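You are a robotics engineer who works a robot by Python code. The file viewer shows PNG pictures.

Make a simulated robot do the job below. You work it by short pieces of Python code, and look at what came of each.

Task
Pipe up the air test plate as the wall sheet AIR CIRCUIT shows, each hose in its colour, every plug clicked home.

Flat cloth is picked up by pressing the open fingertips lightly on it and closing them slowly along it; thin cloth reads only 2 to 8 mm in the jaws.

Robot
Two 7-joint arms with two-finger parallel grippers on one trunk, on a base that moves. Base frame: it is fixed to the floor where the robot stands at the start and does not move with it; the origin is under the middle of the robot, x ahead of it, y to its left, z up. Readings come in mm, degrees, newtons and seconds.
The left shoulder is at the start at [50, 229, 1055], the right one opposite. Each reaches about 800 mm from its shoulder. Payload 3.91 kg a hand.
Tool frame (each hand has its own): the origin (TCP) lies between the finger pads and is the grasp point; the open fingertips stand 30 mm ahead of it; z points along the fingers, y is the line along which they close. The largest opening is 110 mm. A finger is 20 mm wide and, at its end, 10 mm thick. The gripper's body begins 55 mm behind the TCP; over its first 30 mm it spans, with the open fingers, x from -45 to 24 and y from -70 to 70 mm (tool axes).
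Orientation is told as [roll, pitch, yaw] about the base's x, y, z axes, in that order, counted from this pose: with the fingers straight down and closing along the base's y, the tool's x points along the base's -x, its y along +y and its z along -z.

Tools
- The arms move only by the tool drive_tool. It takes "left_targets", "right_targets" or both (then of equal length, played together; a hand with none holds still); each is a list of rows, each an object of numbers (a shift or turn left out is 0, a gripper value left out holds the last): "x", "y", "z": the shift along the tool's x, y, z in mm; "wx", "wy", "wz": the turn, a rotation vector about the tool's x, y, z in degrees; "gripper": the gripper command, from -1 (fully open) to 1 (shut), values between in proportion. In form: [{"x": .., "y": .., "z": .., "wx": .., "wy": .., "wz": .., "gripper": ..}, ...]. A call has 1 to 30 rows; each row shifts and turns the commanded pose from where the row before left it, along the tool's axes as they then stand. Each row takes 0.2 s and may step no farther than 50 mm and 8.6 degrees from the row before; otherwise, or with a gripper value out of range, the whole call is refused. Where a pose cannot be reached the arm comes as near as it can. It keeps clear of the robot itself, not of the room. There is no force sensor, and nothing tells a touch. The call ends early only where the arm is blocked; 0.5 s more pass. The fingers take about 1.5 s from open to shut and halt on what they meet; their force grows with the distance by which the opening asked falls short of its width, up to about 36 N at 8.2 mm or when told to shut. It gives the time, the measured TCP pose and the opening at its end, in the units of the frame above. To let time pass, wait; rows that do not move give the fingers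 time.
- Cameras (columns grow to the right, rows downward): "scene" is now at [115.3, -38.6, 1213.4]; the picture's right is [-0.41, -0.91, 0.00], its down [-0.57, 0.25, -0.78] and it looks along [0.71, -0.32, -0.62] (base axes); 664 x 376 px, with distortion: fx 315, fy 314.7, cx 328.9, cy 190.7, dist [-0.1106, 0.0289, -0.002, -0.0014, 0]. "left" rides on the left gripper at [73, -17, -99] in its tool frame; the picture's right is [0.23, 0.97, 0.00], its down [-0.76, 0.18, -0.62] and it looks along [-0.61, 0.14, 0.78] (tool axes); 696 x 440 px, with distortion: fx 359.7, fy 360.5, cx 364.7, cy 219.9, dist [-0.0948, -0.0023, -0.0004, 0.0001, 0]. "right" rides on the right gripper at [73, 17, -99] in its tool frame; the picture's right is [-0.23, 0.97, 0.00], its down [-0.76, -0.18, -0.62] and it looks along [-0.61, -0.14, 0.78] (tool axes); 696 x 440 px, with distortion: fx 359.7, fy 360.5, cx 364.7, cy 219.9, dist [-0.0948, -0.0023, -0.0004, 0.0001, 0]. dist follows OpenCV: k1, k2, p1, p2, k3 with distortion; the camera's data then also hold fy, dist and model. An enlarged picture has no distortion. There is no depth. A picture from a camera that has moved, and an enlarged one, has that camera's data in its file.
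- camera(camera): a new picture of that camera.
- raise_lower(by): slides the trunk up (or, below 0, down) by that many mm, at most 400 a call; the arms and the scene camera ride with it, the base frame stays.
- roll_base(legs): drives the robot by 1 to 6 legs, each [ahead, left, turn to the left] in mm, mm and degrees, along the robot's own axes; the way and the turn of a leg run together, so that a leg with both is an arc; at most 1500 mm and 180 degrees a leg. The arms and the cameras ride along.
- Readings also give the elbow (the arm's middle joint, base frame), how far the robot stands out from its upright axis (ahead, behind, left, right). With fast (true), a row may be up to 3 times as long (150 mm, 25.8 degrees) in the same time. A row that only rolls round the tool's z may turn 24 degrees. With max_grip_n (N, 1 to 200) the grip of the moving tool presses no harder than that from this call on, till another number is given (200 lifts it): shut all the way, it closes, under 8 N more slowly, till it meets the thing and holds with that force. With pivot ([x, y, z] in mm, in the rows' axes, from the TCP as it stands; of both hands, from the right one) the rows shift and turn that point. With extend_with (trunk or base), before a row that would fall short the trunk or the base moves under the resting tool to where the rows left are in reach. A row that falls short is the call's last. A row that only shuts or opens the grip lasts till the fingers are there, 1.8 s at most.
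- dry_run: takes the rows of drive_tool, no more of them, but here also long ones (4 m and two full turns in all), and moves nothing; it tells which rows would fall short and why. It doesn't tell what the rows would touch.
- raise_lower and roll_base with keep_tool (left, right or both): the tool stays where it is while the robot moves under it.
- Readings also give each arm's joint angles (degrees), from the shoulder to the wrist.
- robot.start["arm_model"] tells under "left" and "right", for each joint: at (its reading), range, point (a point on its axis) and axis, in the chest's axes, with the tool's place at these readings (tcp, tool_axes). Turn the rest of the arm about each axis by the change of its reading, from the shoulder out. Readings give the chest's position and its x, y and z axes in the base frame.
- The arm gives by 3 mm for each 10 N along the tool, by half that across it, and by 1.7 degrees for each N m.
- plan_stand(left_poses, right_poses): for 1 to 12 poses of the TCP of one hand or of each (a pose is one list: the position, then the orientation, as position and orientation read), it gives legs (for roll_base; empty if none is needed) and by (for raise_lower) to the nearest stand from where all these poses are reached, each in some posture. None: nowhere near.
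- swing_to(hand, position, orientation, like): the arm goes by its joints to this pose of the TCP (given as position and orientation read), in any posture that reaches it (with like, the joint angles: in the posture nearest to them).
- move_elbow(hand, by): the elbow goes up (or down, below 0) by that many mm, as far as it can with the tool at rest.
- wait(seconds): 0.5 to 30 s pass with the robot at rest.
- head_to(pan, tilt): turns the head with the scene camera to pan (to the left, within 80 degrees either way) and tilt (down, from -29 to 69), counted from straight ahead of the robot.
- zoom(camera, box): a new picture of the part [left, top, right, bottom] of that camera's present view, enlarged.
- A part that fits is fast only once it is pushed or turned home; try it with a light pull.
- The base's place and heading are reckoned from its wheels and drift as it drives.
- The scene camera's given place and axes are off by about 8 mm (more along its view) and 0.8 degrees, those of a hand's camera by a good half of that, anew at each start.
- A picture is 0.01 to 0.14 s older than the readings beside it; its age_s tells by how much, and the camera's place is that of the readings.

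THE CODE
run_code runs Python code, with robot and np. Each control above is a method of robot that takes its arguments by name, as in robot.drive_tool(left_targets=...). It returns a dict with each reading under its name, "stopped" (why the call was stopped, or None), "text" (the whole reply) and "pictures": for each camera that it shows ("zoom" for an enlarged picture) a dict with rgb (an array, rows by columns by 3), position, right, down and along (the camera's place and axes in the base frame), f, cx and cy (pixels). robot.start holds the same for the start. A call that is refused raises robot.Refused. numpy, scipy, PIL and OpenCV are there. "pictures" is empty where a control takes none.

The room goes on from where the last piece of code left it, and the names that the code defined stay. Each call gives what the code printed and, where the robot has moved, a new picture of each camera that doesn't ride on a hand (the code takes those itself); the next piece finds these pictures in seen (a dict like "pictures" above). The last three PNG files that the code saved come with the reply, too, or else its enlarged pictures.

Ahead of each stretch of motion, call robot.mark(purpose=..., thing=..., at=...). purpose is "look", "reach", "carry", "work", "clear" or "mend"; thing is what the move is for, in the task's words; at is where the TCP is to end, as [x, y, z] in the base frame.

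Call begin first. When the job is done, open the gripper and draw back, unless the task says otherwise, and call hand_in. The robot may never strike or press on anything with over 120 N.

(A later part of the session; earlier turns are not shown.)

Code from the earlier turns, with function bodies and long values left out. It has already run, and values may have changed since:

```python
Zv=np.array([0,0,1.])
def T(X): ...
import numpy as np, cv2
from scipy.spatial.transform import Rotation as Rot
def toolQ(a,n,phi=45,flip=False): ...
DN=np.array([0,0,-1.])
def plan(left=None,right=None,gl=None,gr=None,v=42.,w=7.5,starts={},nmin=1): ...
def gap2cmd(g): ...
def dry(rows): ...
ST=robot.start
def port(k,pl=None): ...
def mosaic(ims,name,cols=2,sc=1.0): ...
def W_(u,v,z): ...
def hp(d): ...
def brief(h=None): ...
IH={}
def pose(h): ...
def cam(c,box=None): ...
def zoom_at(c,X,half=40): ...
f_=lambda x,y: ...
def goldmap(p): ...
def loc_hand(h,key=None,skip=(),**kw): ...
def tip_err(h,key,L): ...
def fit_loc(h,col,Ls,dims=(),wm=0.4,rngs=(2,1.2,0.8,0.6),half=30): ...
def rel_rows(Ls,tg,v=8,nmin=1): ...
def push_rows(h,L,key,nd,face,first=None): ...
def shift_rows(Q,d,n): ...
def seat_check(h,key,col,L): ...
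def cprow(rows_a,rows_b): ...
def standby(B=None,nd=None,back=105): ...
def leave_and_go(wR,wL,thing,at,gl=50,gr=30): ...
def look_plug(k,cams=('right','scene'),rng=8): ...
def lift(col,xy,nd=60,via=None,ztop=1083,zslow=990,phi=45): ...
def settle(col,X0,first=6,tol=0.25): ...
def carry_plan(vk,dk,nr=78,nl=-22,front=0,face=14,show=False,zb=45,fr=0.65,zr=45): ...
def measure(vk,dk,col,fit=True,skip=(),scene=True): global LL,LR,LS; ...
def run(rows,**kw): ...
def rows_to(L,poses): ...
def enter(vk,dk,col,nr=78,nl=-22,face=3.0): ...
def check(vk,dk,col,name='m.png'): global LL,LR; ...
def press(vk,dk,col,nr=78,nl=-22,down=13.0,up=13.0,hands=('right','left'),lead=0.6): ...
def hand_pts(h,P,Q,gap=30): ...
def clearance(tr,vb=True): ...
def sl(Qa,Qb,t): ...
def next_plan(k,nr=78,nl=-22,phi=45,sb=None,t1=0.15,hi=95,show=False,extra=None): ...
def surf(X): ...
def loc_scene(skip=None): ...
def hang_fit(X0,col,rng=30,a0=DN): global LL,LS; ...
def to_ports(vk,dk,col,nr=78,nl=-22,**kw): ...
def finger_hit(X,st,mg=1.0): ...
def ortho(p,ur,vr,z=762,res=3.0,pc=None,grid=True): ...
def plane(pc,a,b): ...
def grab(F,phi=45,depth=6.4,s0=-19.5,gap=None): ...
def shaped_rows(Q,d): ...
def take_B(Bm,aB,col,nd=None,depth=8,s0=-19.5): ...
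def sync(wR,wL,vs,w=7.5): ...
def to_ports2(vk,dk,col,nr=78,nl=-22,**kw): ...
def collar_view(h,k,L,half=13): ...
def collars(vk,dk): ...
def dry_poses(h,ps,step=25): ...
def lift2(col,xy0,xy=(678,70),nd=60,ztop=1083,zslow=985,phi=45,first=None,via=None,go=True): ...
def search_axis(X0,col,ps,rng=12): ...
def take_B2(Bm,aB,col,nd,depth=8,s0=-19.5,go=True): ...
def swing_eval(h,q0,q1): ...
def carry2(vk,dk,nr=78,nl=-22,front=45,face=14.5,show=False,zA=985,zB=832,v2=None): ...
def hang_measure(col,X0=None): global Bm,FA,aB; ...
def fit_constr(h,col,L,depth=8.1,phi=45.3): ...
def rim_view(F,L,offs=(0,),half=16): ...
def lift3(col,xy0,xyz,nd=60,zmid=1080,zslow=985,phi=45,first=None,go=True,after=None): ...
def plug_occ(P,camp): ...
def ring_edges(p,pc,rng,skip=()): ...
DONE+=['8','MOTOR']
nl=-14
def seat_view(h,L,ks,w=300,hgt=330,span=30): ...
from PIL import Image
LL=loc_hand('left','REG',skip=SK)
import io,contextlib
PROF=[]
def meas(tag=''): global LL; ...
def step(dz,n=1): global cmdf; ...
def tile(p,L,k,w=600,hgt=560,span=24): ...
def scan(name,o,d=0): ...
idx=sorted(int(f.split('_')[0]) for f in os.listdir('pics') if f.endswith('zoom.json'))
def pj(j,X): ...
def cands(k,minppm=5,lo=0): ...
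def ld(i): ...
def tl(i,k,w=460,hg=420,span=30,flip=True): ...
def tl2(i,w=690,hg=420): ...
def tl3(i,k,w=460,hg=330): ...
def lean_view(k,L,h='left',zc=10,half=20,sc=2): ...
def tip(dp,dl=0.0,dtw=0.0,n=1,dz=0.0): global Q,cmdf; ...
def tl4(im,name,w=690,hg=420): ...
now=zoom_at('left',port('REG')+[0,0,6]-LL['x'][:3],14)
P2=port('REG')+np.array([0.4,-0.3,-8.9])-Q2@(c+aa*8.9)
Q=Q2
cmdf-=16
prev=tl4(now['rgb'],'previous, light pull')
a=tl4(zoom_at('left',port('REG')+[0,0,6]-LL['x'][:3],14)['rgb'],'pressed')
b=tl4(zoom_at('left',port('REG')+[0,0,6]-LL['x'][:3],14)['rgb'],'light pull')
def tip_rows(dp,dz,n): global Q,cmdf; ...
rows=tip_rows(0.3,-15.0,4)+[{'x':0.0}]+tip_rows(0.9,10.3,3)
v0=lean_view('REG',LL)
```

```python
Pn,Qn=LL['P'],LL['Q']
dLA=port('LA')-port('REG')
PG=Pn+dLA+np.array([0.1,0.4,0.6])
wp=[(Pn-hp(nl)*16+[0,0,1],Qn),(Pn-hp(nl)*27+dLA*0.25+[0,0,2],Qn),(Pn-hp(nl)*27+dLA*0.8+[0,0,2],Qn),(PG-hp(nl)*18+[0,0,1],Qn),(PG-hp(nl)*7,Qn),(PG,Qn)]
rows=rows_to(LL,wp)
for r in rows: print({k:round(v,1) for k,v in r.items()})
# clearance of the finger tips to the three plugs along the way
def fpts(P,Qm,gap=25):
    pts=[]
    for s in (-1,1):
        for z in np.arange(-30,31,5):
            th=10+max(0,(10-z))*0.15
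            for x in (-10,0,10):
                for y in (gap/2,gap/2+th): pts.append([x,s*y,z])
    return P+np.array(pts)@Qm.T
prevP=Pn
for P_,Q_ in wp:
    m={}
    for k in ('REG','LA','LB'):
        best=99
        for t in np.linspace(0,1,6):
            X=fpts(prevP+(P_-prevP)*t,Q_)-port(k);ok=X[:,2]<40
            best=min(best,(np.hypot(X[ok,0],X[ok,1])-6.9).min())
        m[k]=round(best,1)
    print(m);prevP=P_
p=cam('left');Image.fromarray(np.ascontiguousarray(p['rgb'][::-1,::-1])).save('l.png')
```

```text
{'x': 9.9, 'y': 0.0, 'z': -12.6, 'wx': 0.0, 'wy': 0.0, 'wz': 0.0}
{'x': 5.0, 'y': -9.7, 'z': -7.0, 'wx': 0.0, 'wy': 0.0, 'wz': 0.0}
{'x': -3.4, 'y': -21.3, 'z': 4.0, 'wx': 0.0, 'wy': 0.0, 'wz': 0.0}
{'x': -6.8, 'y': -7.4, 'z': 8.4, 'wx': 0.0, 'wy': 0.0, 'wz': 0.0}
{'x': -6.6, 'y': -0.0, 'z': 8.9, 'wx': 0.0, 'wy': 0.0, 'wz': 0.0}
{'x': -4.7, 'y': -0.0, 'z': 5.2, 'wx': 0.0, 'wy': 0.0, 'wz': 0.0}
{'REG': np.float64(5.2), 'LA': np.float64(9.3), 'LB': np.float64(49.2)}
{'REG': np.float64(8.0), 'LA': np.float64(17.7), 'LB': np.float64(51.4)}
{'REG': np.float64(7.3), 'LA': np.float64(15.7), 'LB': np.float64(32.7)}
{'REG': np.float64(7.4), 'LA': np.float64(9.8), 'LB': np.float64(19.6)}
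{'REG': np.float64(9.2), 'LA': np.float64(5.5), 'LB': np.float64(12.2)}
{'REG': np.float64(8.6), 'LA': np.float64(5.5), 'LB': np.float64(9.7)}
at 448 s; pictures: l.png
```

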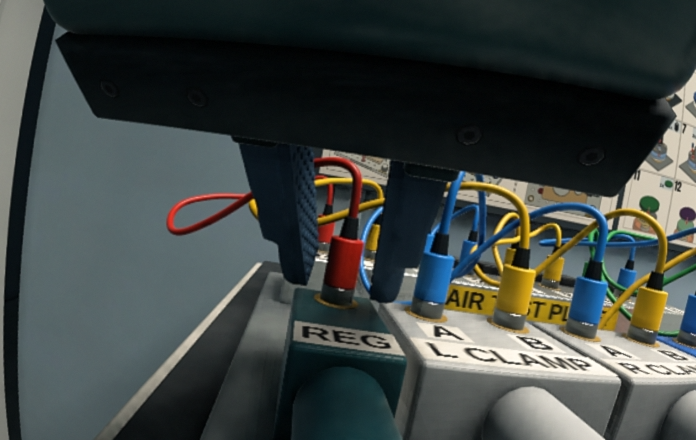

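```python
robot.mark(purpose='reach',thing='blue hose plug at L CLAMP A',at=[float(x) for x in PG])
run({'left_targets':rows[:4]})
SK2=tuple(k for k in DONE if k!='LA')
LL=loc_hand('left','LA',skip=SK2)
print(T(LL['P']),T(PG))
rows=rows_to(LL,[(PG-hp(nl)*9,Qn),(PG-hp(nl)*2,Qn),(PG,Qn)])
run({'left_targets':rows})
LL=loc_hand('left','LA',skip=SK2)
print(T(LL['P']),T(PG)); print(tip_err('left','LA',LL))
p=cam('left');Image.fromarray(np.ascontiguousarray(p['rgb'][::-1,::-1])).save('l.png')
mosaic([lean_view('LA',LL),lean_view('REG',LL)],'m.png',2)
```

```text
left loc: dTCP [-1.59, 1.47, 0.88] rot [-0.01, 0.29, 0.07] sd [0.14, 0.06, 0.05] ['FA', 'LA', 'LB', 'RA', 'RB', 'REG'] 226 0.17 [-0.03, 0.0]
[644.5 507.6 815.8] [661.4 502.2 814.7]
left loc: dTCP [-1.21, -0.08, 0.3] rot [-0.02, 0.19, -0.05] sd [0.1, 0.05, 0.04] ['FA', 'LB', 'RA', 'RB', 'REG'] 181 0.17 [-0.02, 0.0]
[660.1 501.6 814.5] [661.4 502.2 814.7]
left LA tip-port [-1.02, -0.87, -8.97] face -0.08 tilt [2.9, -1.3]
[-1.3 -0.5 -9. ]
at 450 s; pictures: scene, l.png, m.png
```

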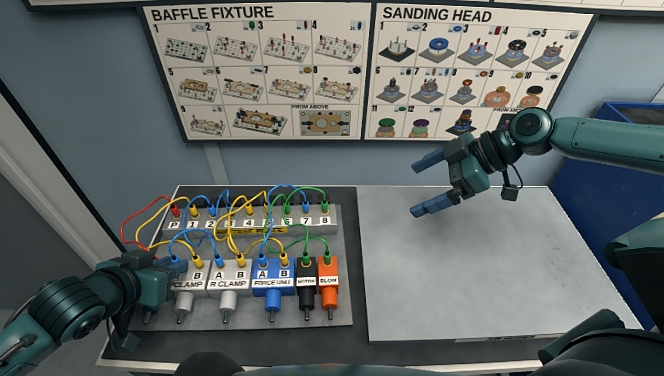

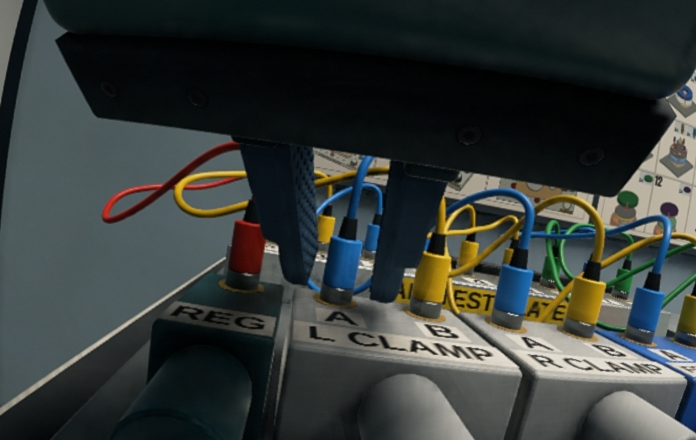

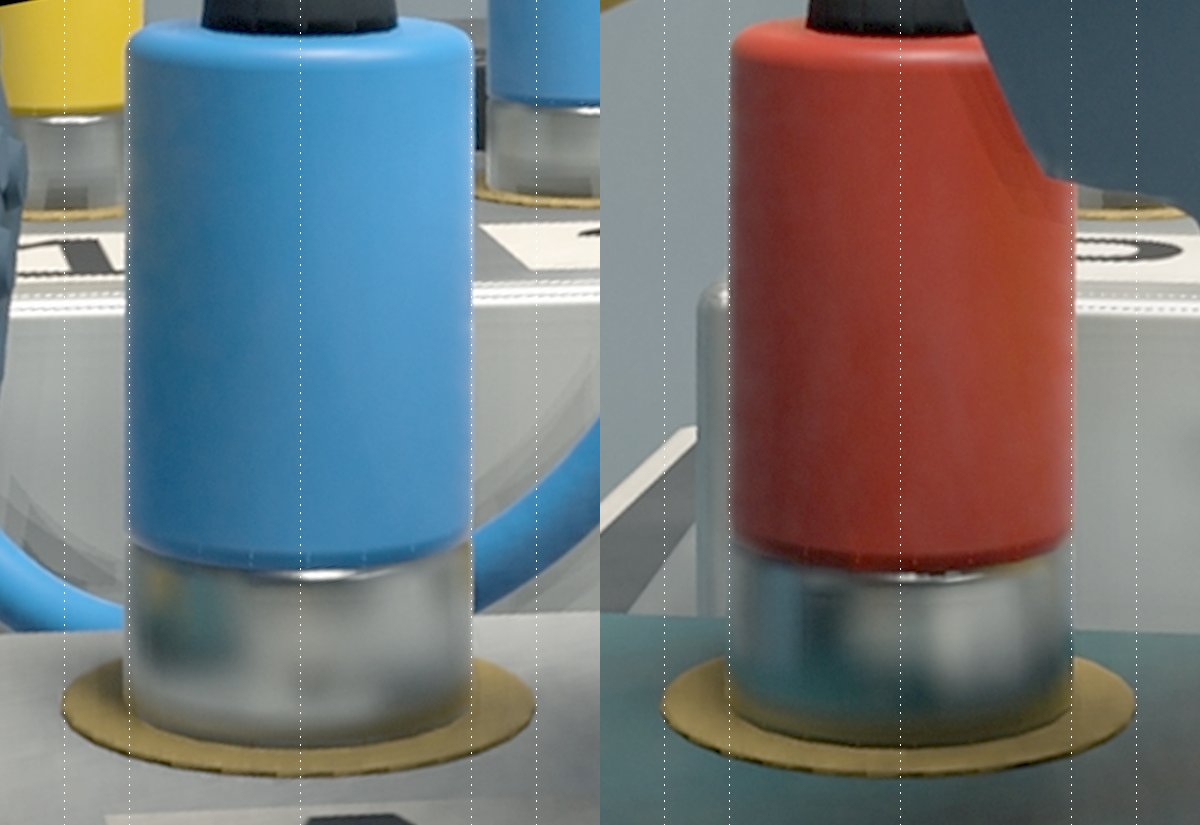

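```python
def meas(tag='',key='LA'):
    global LL
    with contextlib.redirect_stdout(io.StringIO()):
        LL=loc_hand('left',key,skip=tuple(k for k in DONE if k!=key)); e=tip_err('left',key,LL)
    face=e[2]+8.9
    A=LL['Q']@IH['left'][1]
    tl_=np.degrees(np.arcsin(A@hp(nl)))
    PROF.append((ST['t'],cmdf,face,tl_))
    print(tag,'cmd %.2f face %.2f lag %.2f tilt %.2f lat'%(cmdf,face,cmdf-face,tl_),np.round(e[:2],2),'gap',ST['left_finger_gap'])
    return face
Q=LL['Q'];cmdf=-0.08
robot.mark(purpose='work',thing='light pull on blue hose plug at L CLAMP A',at=[float(x) for x in PG])
run({'left_targets':[{'y':0.9,'gripper':gap2cmd(20)},{'gripper':1.0}]})
fz=meas('gripped')
shot=lambda t:tl4(zoom_at('left',port('LA')+[0,0,6]-LL['x'][:3],14)['rgb'],t)
ims=[shot('gripped')]
for dz,n in ((3.7,2),(1.8,1),(1.5,1),(1.3,1)):
    f=step(dz,n); ims.append(shot('lag %.1f'%(cmdf-f)))
    if f>fz+0.45: break
mosaic(ims,'m.png',2)
```

```text
gripped cmd -0.08 face -0.20 lag 0.12 tilt 3.02 lat [-0.6  0.5] gap 12.6
 cmd 3.62 face -0.18 lag 3.80 tilt 2.63 lat [-0.6  0.5] gap 12.6
 cmd 5.42 face 1.70 lag 3.72 tilt 2.49 lat [-0.5  0.5] gap 12.6
at 452 s; pictures: scene, m.png
```

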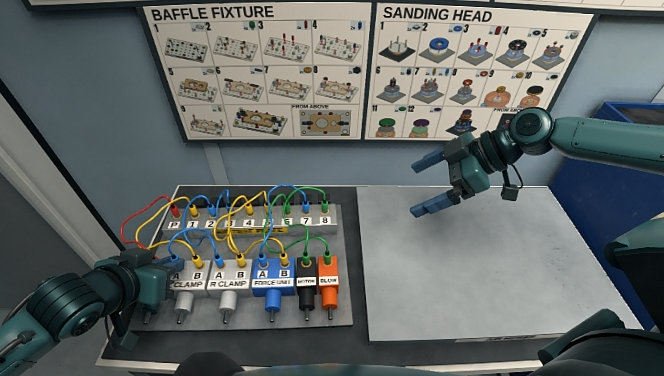

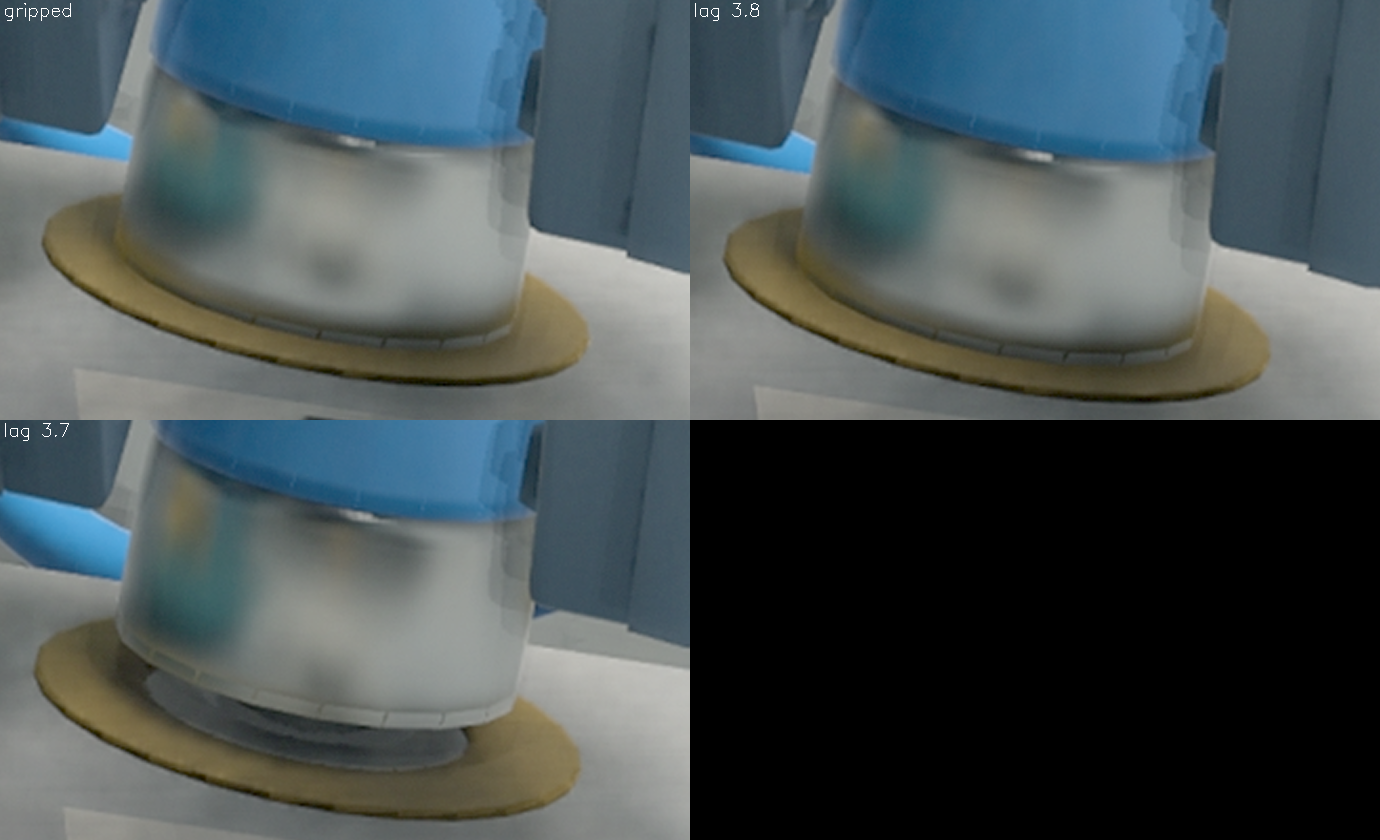

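```python
c,aa=IH['left'];Q3=Q.copy()
P3=port('LA')+np.array([-0.6,0.5,-0.2-8.9])-Q3@(c+aa*8.9)
robot.mark(purpose='mend',thing='lift blue hose plug clear of L CLAMP A',at=[float(x) for x in P3+[0,0,17]])
step(11.5,3)
robot.mark(purpose='mend',thing='blue hose plug into L CLAMP A',at=[float(x) for x in P3])
rows=rows_to(LL,[(P3+[0,0,z],Q3) for z in (13.5,11.3,9.4,7.4,5.2,3.3)])
print([{k:round(v,2) for k,v in r.items()} for r in rows[:1]])
run({'left_targets':rows}); cmdf=3.1; Q=Q3.copy()
meas('entered')
mosaic(seat_view('left',LL,['LA'],w=600,hgt=560,span=24),'m.png')
```

```text
cmd 16.92 face 18.09 lag -1.17 tilt 3.56 lat [ 0.8 -0.1] gap 12.6
[{'x': 4.3, 'y': -0.17, 'z': 2.13, 'wx': 0.02, 'wy': 0.41, 'wz': -0.08}]
entered cmd 3.10 face 6.25 lag -3.15 tilt 3.70 lat [-0.5  0.5] gap 12.6
at 455 s; pictures: scene, m.png
```

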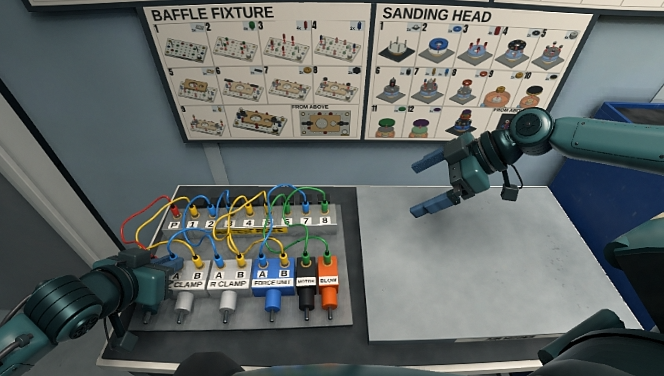

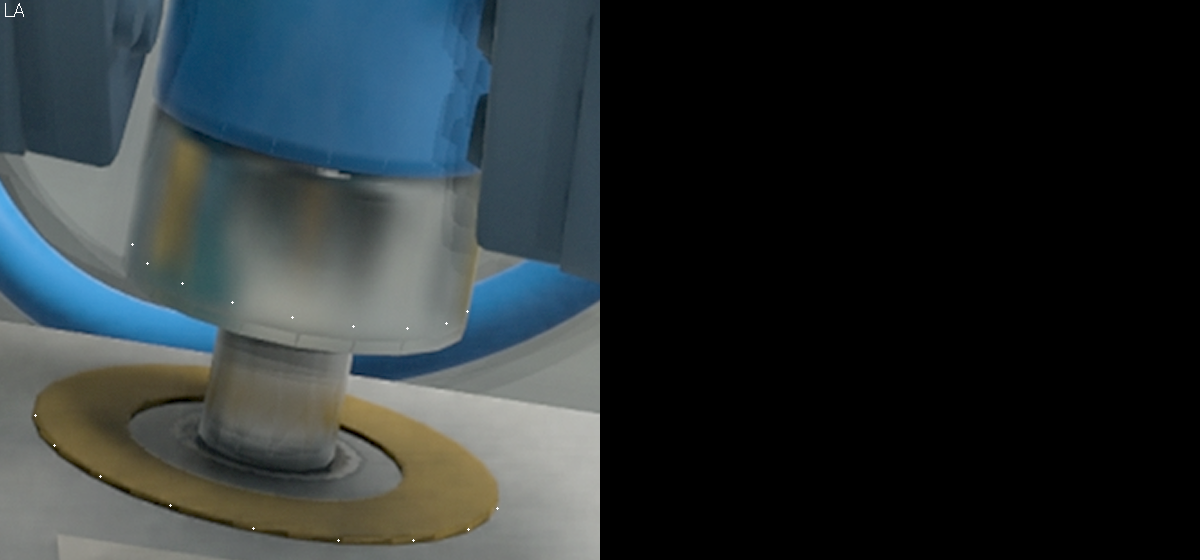

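```python
robot.mark(purpose='work',thing='press blue hose plug home at L CLAMP A',at=[float(x) for x in P3])
pv=[float(x) for x in IH['left'][0]]
run({'left_targets':tip_rows(-1.4,-16.3,5)+[{'x':0.0}]*2},pivot=pv)
meas('pressed')
v0=lean_view('LA',LL)
robot.mark(purpose='work',thing='light pull on blue hose plug at L CLAMP A',at=[float(x) for x in P3])
run({'left_targets':tip_rows(1.5,15.6,4)},pivot=pv)
meas('pull')
mosaic([v0,lean_view('LA',LL),lean_view('REG',LL)],'m.png',3)
```

```text
pressed cmd -13.20 face -0.30 lag -12.90 tilt 3.39 lat [-0.5  0.4] gap 12.6
pull cmd 2.40 face -0.19 lag 2.59 tilt 3.01 lat [-0.6  0.5] gap 12.6
at 457 s; pictures: scene, m.png
```

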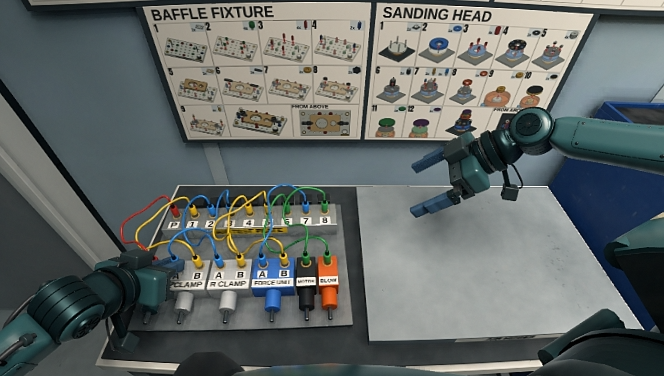

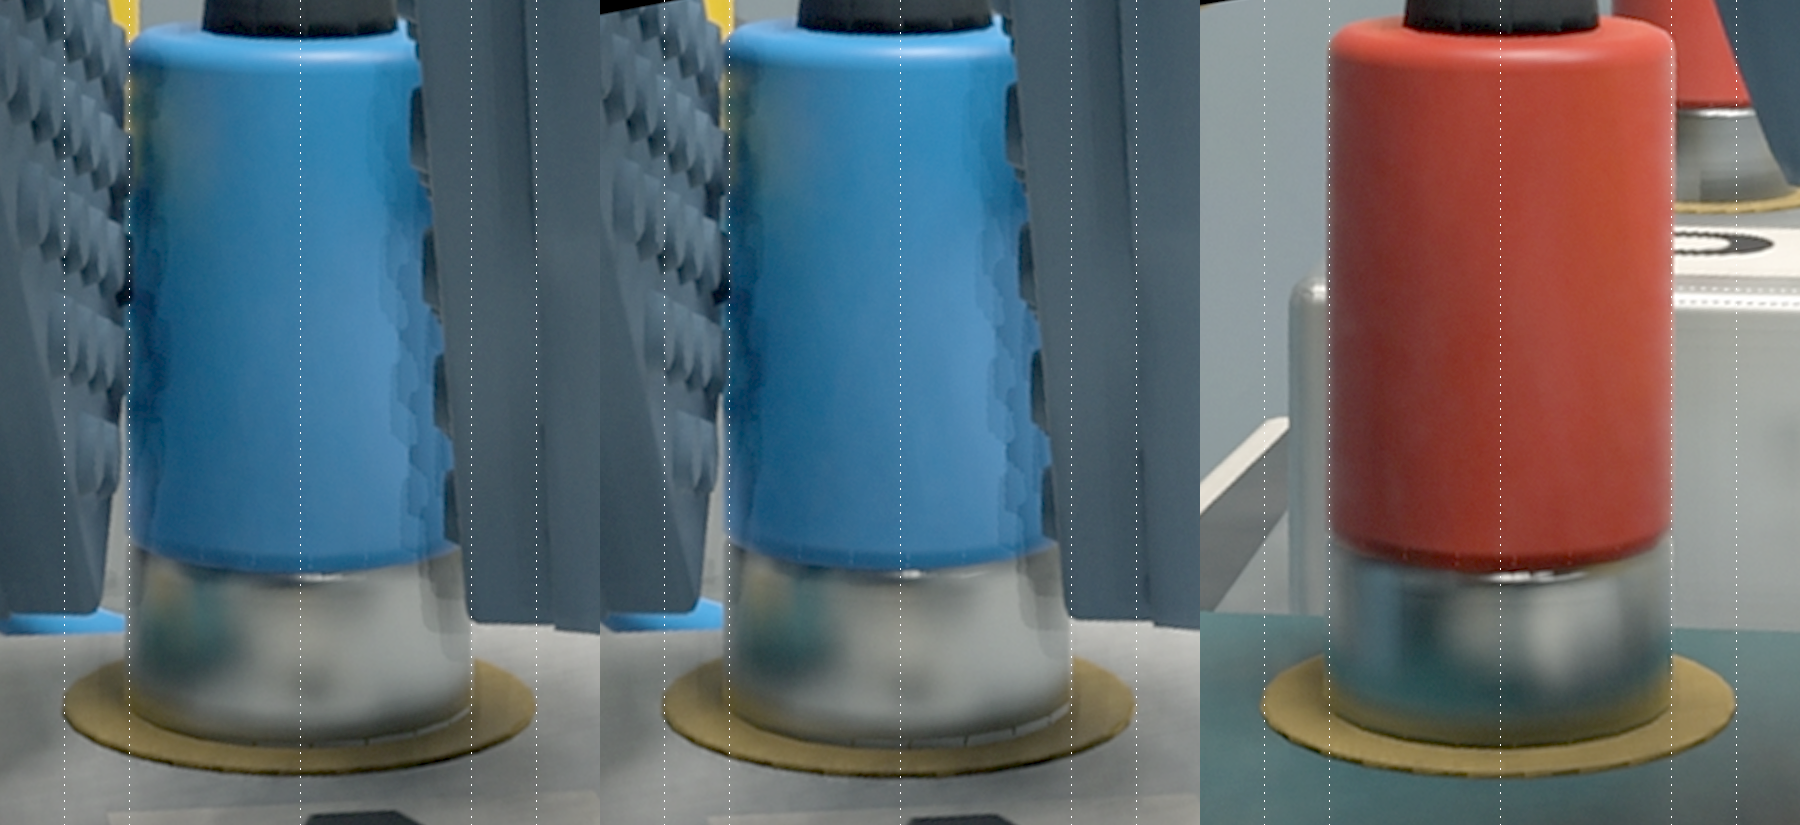

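```python
robot.mark(purpose='clear',thing='let go of blue hose plug and draw back',at=[float(x) for x in W_(560,520,900)])
run({'left_targets':tip_rows(-0.2,-3.2,1)+[{'gripper':gap2cmd(25)}]})
meas('open')
v0=lean_view('LA',LL)
P0,Q0=pose('left')
wps=[(P0-hp(nl)*18+[0,0,3],Q0,20.),(P0-hp(nl)*40+[0,0,12],Q0,26.),(W_(560,520,900),toolQ(DN,hp(-25),42))]
rows,tr=plan(left=wps,v=34.)
rs=rows['left_targets']
n=len(rs)
for i,r in enumerate(rs):
    r.pop('gripper',None)
    if i>=n-3: r['gripper']=float(gap2cmd(25)+(-1-gap2cmd(25))*(i-(n-4))/3)
    print({k:round(v,1) for k,v in r.items()})
print(dry(rows))
mosaic([v0,lean_view('REG',LL)],'m.png',2)
```

```text
open cmd -0.80 face -1.27 lag 0.47 tilt 2.72 lat [-1.6  0.7] gap 24.8
{'x': 3.8, 'y': 0.0, 'z': -5.9, 'wx': 0.0, 'wy': 0.0, 'wz': 0.0}
{'x': 7.0, 'y': 0.0, 'z': -13.8, 'wx': 0.0, 'wy': 0.0, 'wz': 0.0}
{'x': 4.5, 'y': -0.6, 'z': -22.4, 'wx': 0.7, 'wy': 0.5, 'wz': 0.7}
{'x': -1.8, 'y': -2.1, 'z': -27.7, 'wx': 1.9, 'wy': 1.5, 'wz': 2.1}
{'x': -3.4, 'y': -3.3, 'z': -29.2, 'wx': 2.3, 'wy': 1.8, 'wz': 2.5, 'gripper': 0.0}
{'x': -2.2, 'y': -3.5, 'z': -23.3, 'wx': 1.8, 'wy': 1.4, 'wz': 2.0, 'gripper': -0.5}
{'x': -0.9, 'y': -2.1, 'z': -11.6, 'wx': 0.9, 'wy': 0.7, 'wz': 1.0, 'gripper': -1.0}
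7 rows: every row is in reach
{'stopped': None, 'text': 'every row is in reach', 'every row is in reach': '', 'pictures': {}}
at 458 s; pictures: scene, m.png
```

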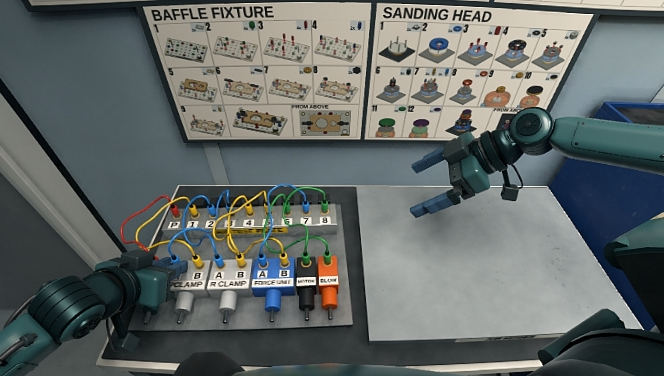

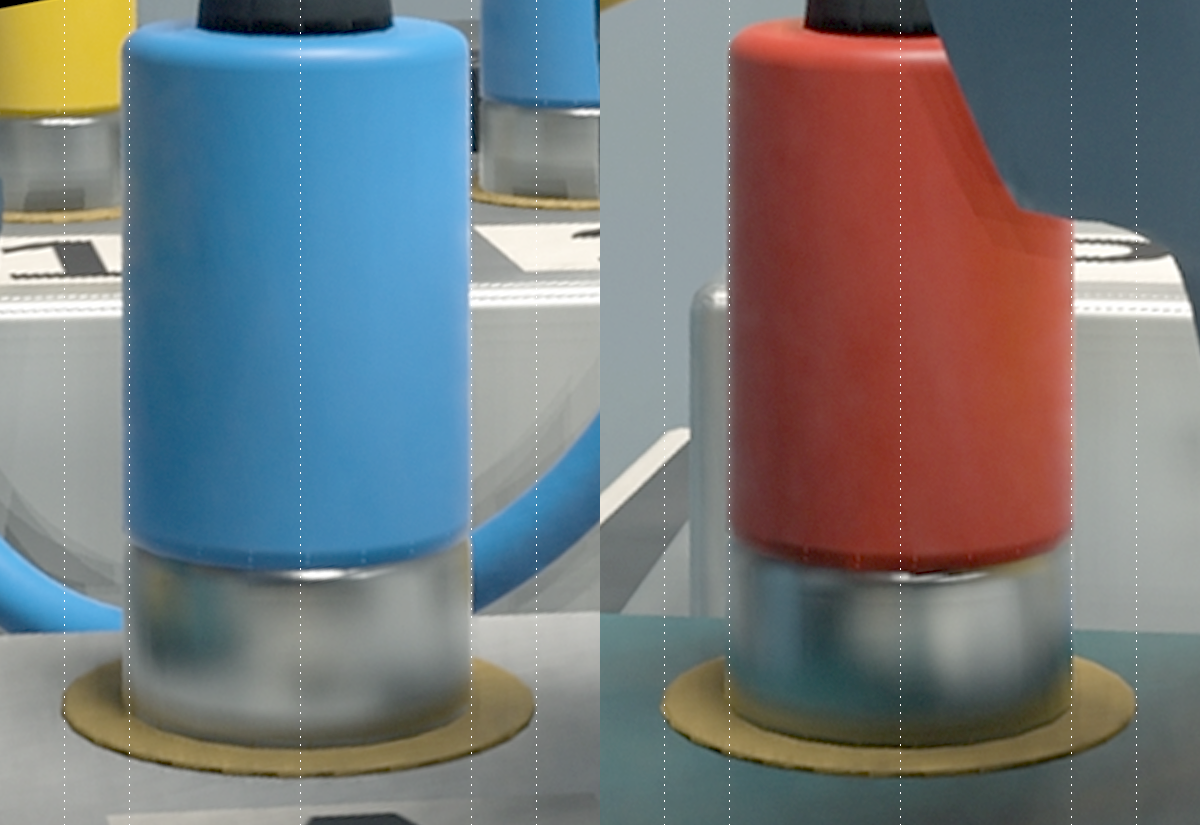

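```python
side=seat_view('left',LL,['LB','RA','RB','FA','FB','MOTOR','BLOW','1','2','3','4','5'],w=300,hgt=260,span=28)
mosaic(side,'z1.png',4)
run(rows)
brief('left')
LL=loc_hand('left',None,skip=tuple(DONE))
allk=['P','1','2','3','4','5','6','7','8','REG','LA','LB','RA','RB','FA','FB','MOTOR','BLOW']
mosaic(seat_view('left',LL,allk,w=240,hgt=230,span=28),'m.png',6)
p=cam('left');Image.fromarray(np.ascontiguousarray(p['rgb'][::-1,::-1])).save('l.png')
```

```text
left T [561.6 521.3 899.9] ori [-0.1, -42.1, -44.6] gap 110.1 q [37.4, 68.9, -54.7, 133.3, 55.3, -50.1, 18.5] elb [ 204.1  749.4 1047.7]
t 460.6 chest [306.1, 124.7, 1141.2]
left loc: dTCP [-1.84, -1.29, 0.26] rot [0.07, -0.02, -0.09] sd [0.2, 0.11, 0.16] ['1', '4', '5', 'FA', 'FB', 'LA', 'LB', 'MOTOR', 'RA', 'RB', 'REG'] 280 0.19 [-0.09, 0.0]
at 461 s; pictures: scene, z1.png, m.png, l.png
```

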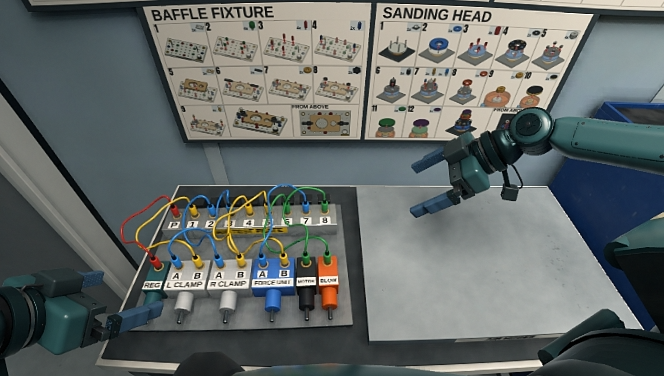

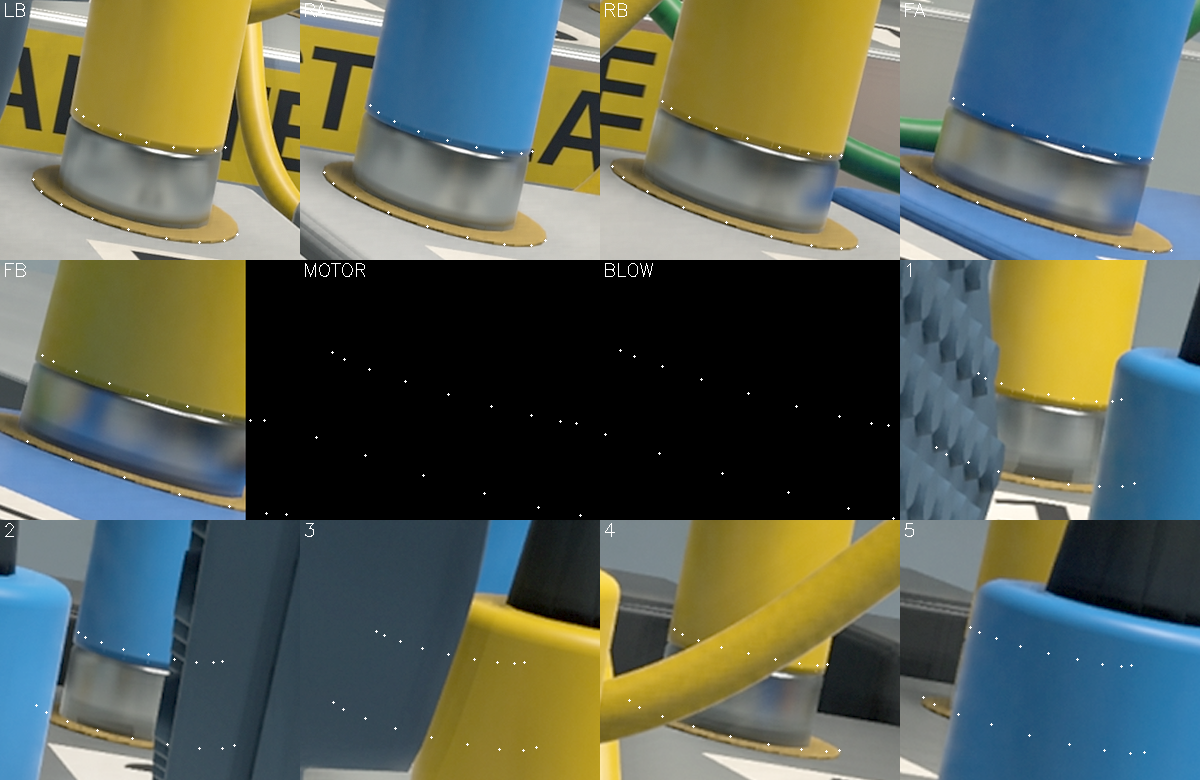

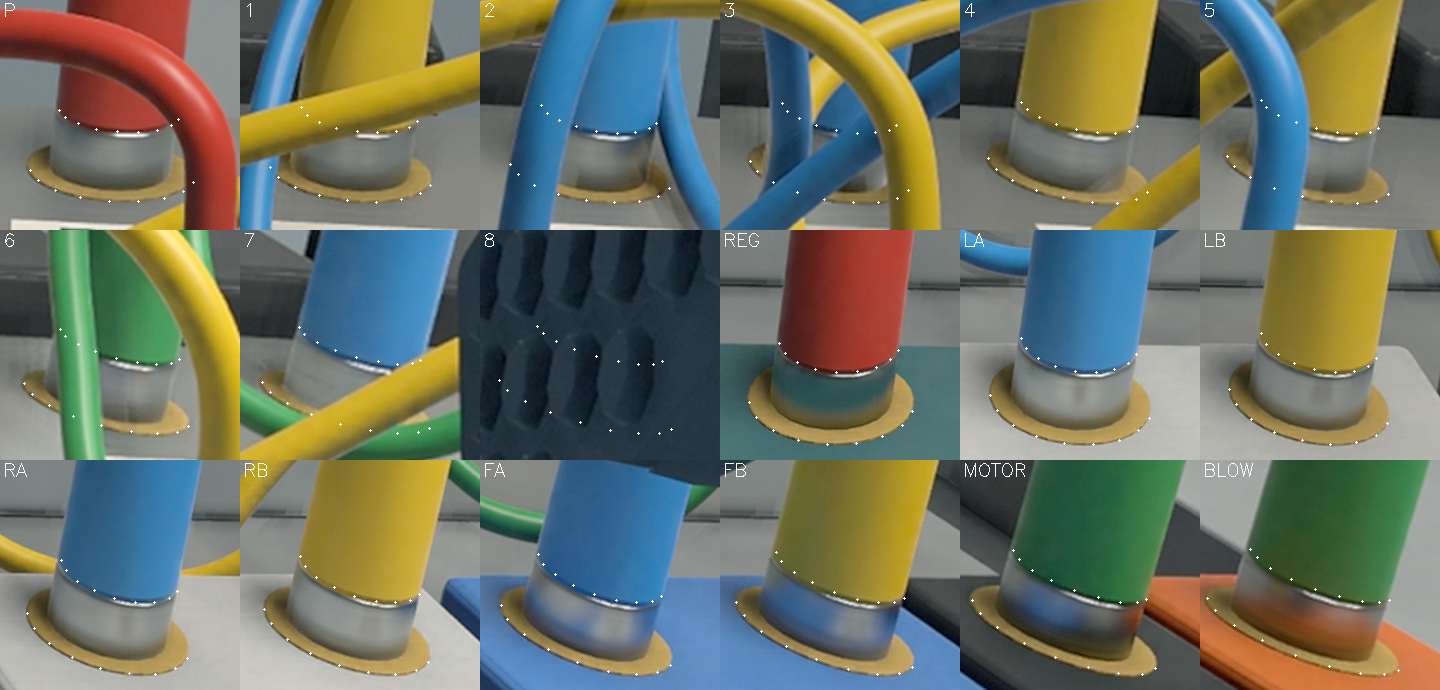

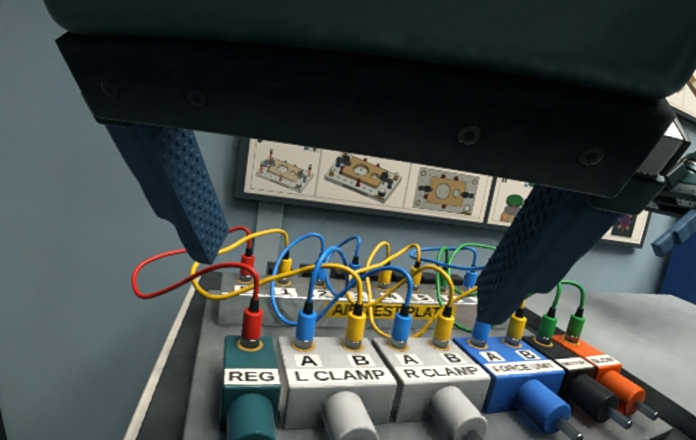

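```python
LR=loc_hand('right',None,skip=tuple(DONE))
LS=loc_scene()
mosaic(seat_view('right',LR,['3','6','7','8'],w=300,hgt=280,span=30)+seat_view('scene',LS,['3','6','7','8'],w=300,hgt=280,span=30),'m.png',4)
p=cam('scene',[110,170,370,335]);Image.fromarray(cv2.resize(p['rgb'],None,fx=2,fy=2,interpolation=cv2.INTER_CUBIC)).save('z1.png')
first=[i for i in idx if i<40]
print(first)
mosaic([cv2.resize(ld(i),(332,188)) for i in first[:20]],'z2.png',4)
```

```text
right loc: dTCP [-0.33, -0.89, -0.03] rot [-0.09, -0.03, 0.03] sd [0.4, 0.46, 0.37] ['7', '8', 'BLOW'] 52 0.17 [-0.0, 0.0]
scene [-1.36, 0.28, -0.67, -0.04, -0.12, -0.03] ['1', '2', '3', '4', '5', '6', '7', '8', 'BLOW', 'FA', 'FB', 'LA', 'LB', 'MOTOR', 'P', 'RA', 'RB', 'REG'] 0.14
[4, 7, 10, 11, 13, 14, 15, 16, 17, 18, 19, 20, 33, 34]
at 461 s; pictures: m.png, z1.png, z2.png
```

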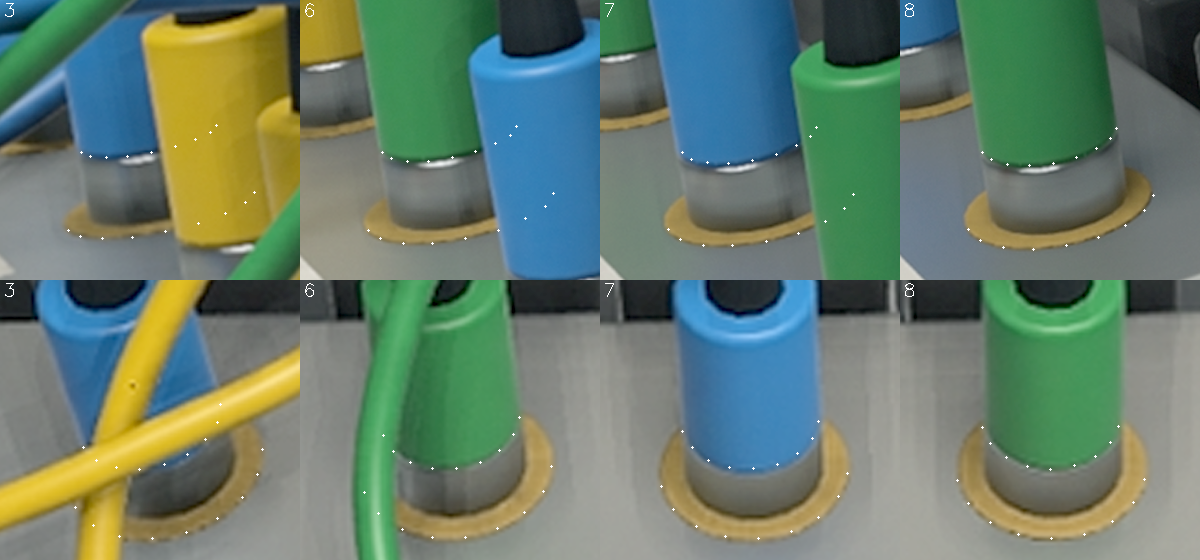

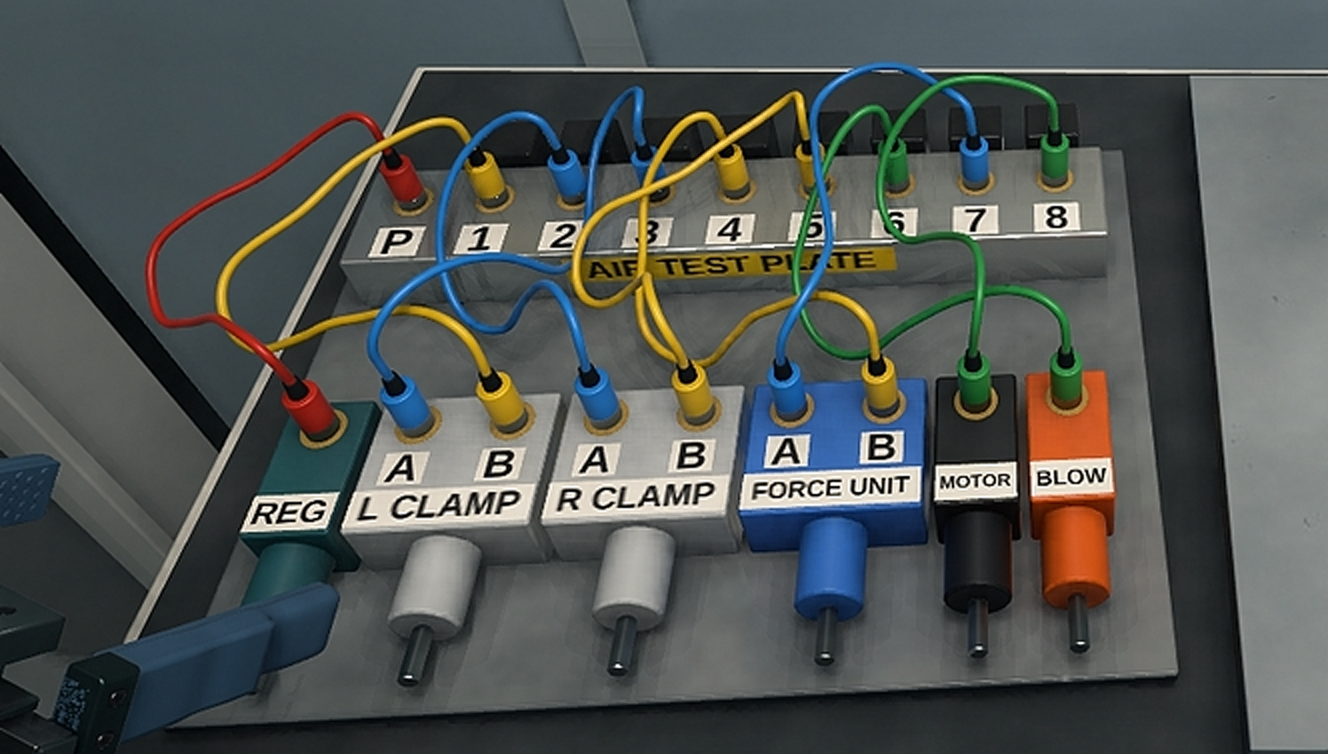

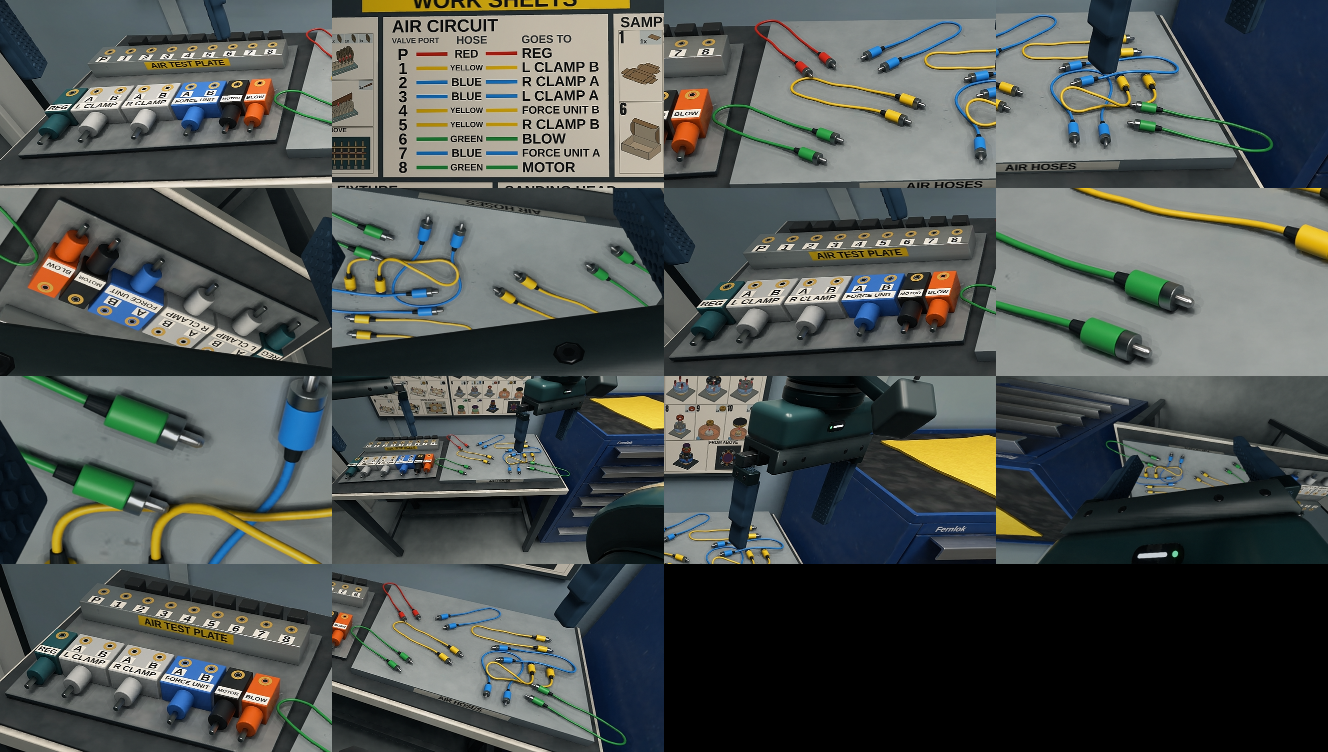

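Request:
hand_in()

```text
Handed in.
```

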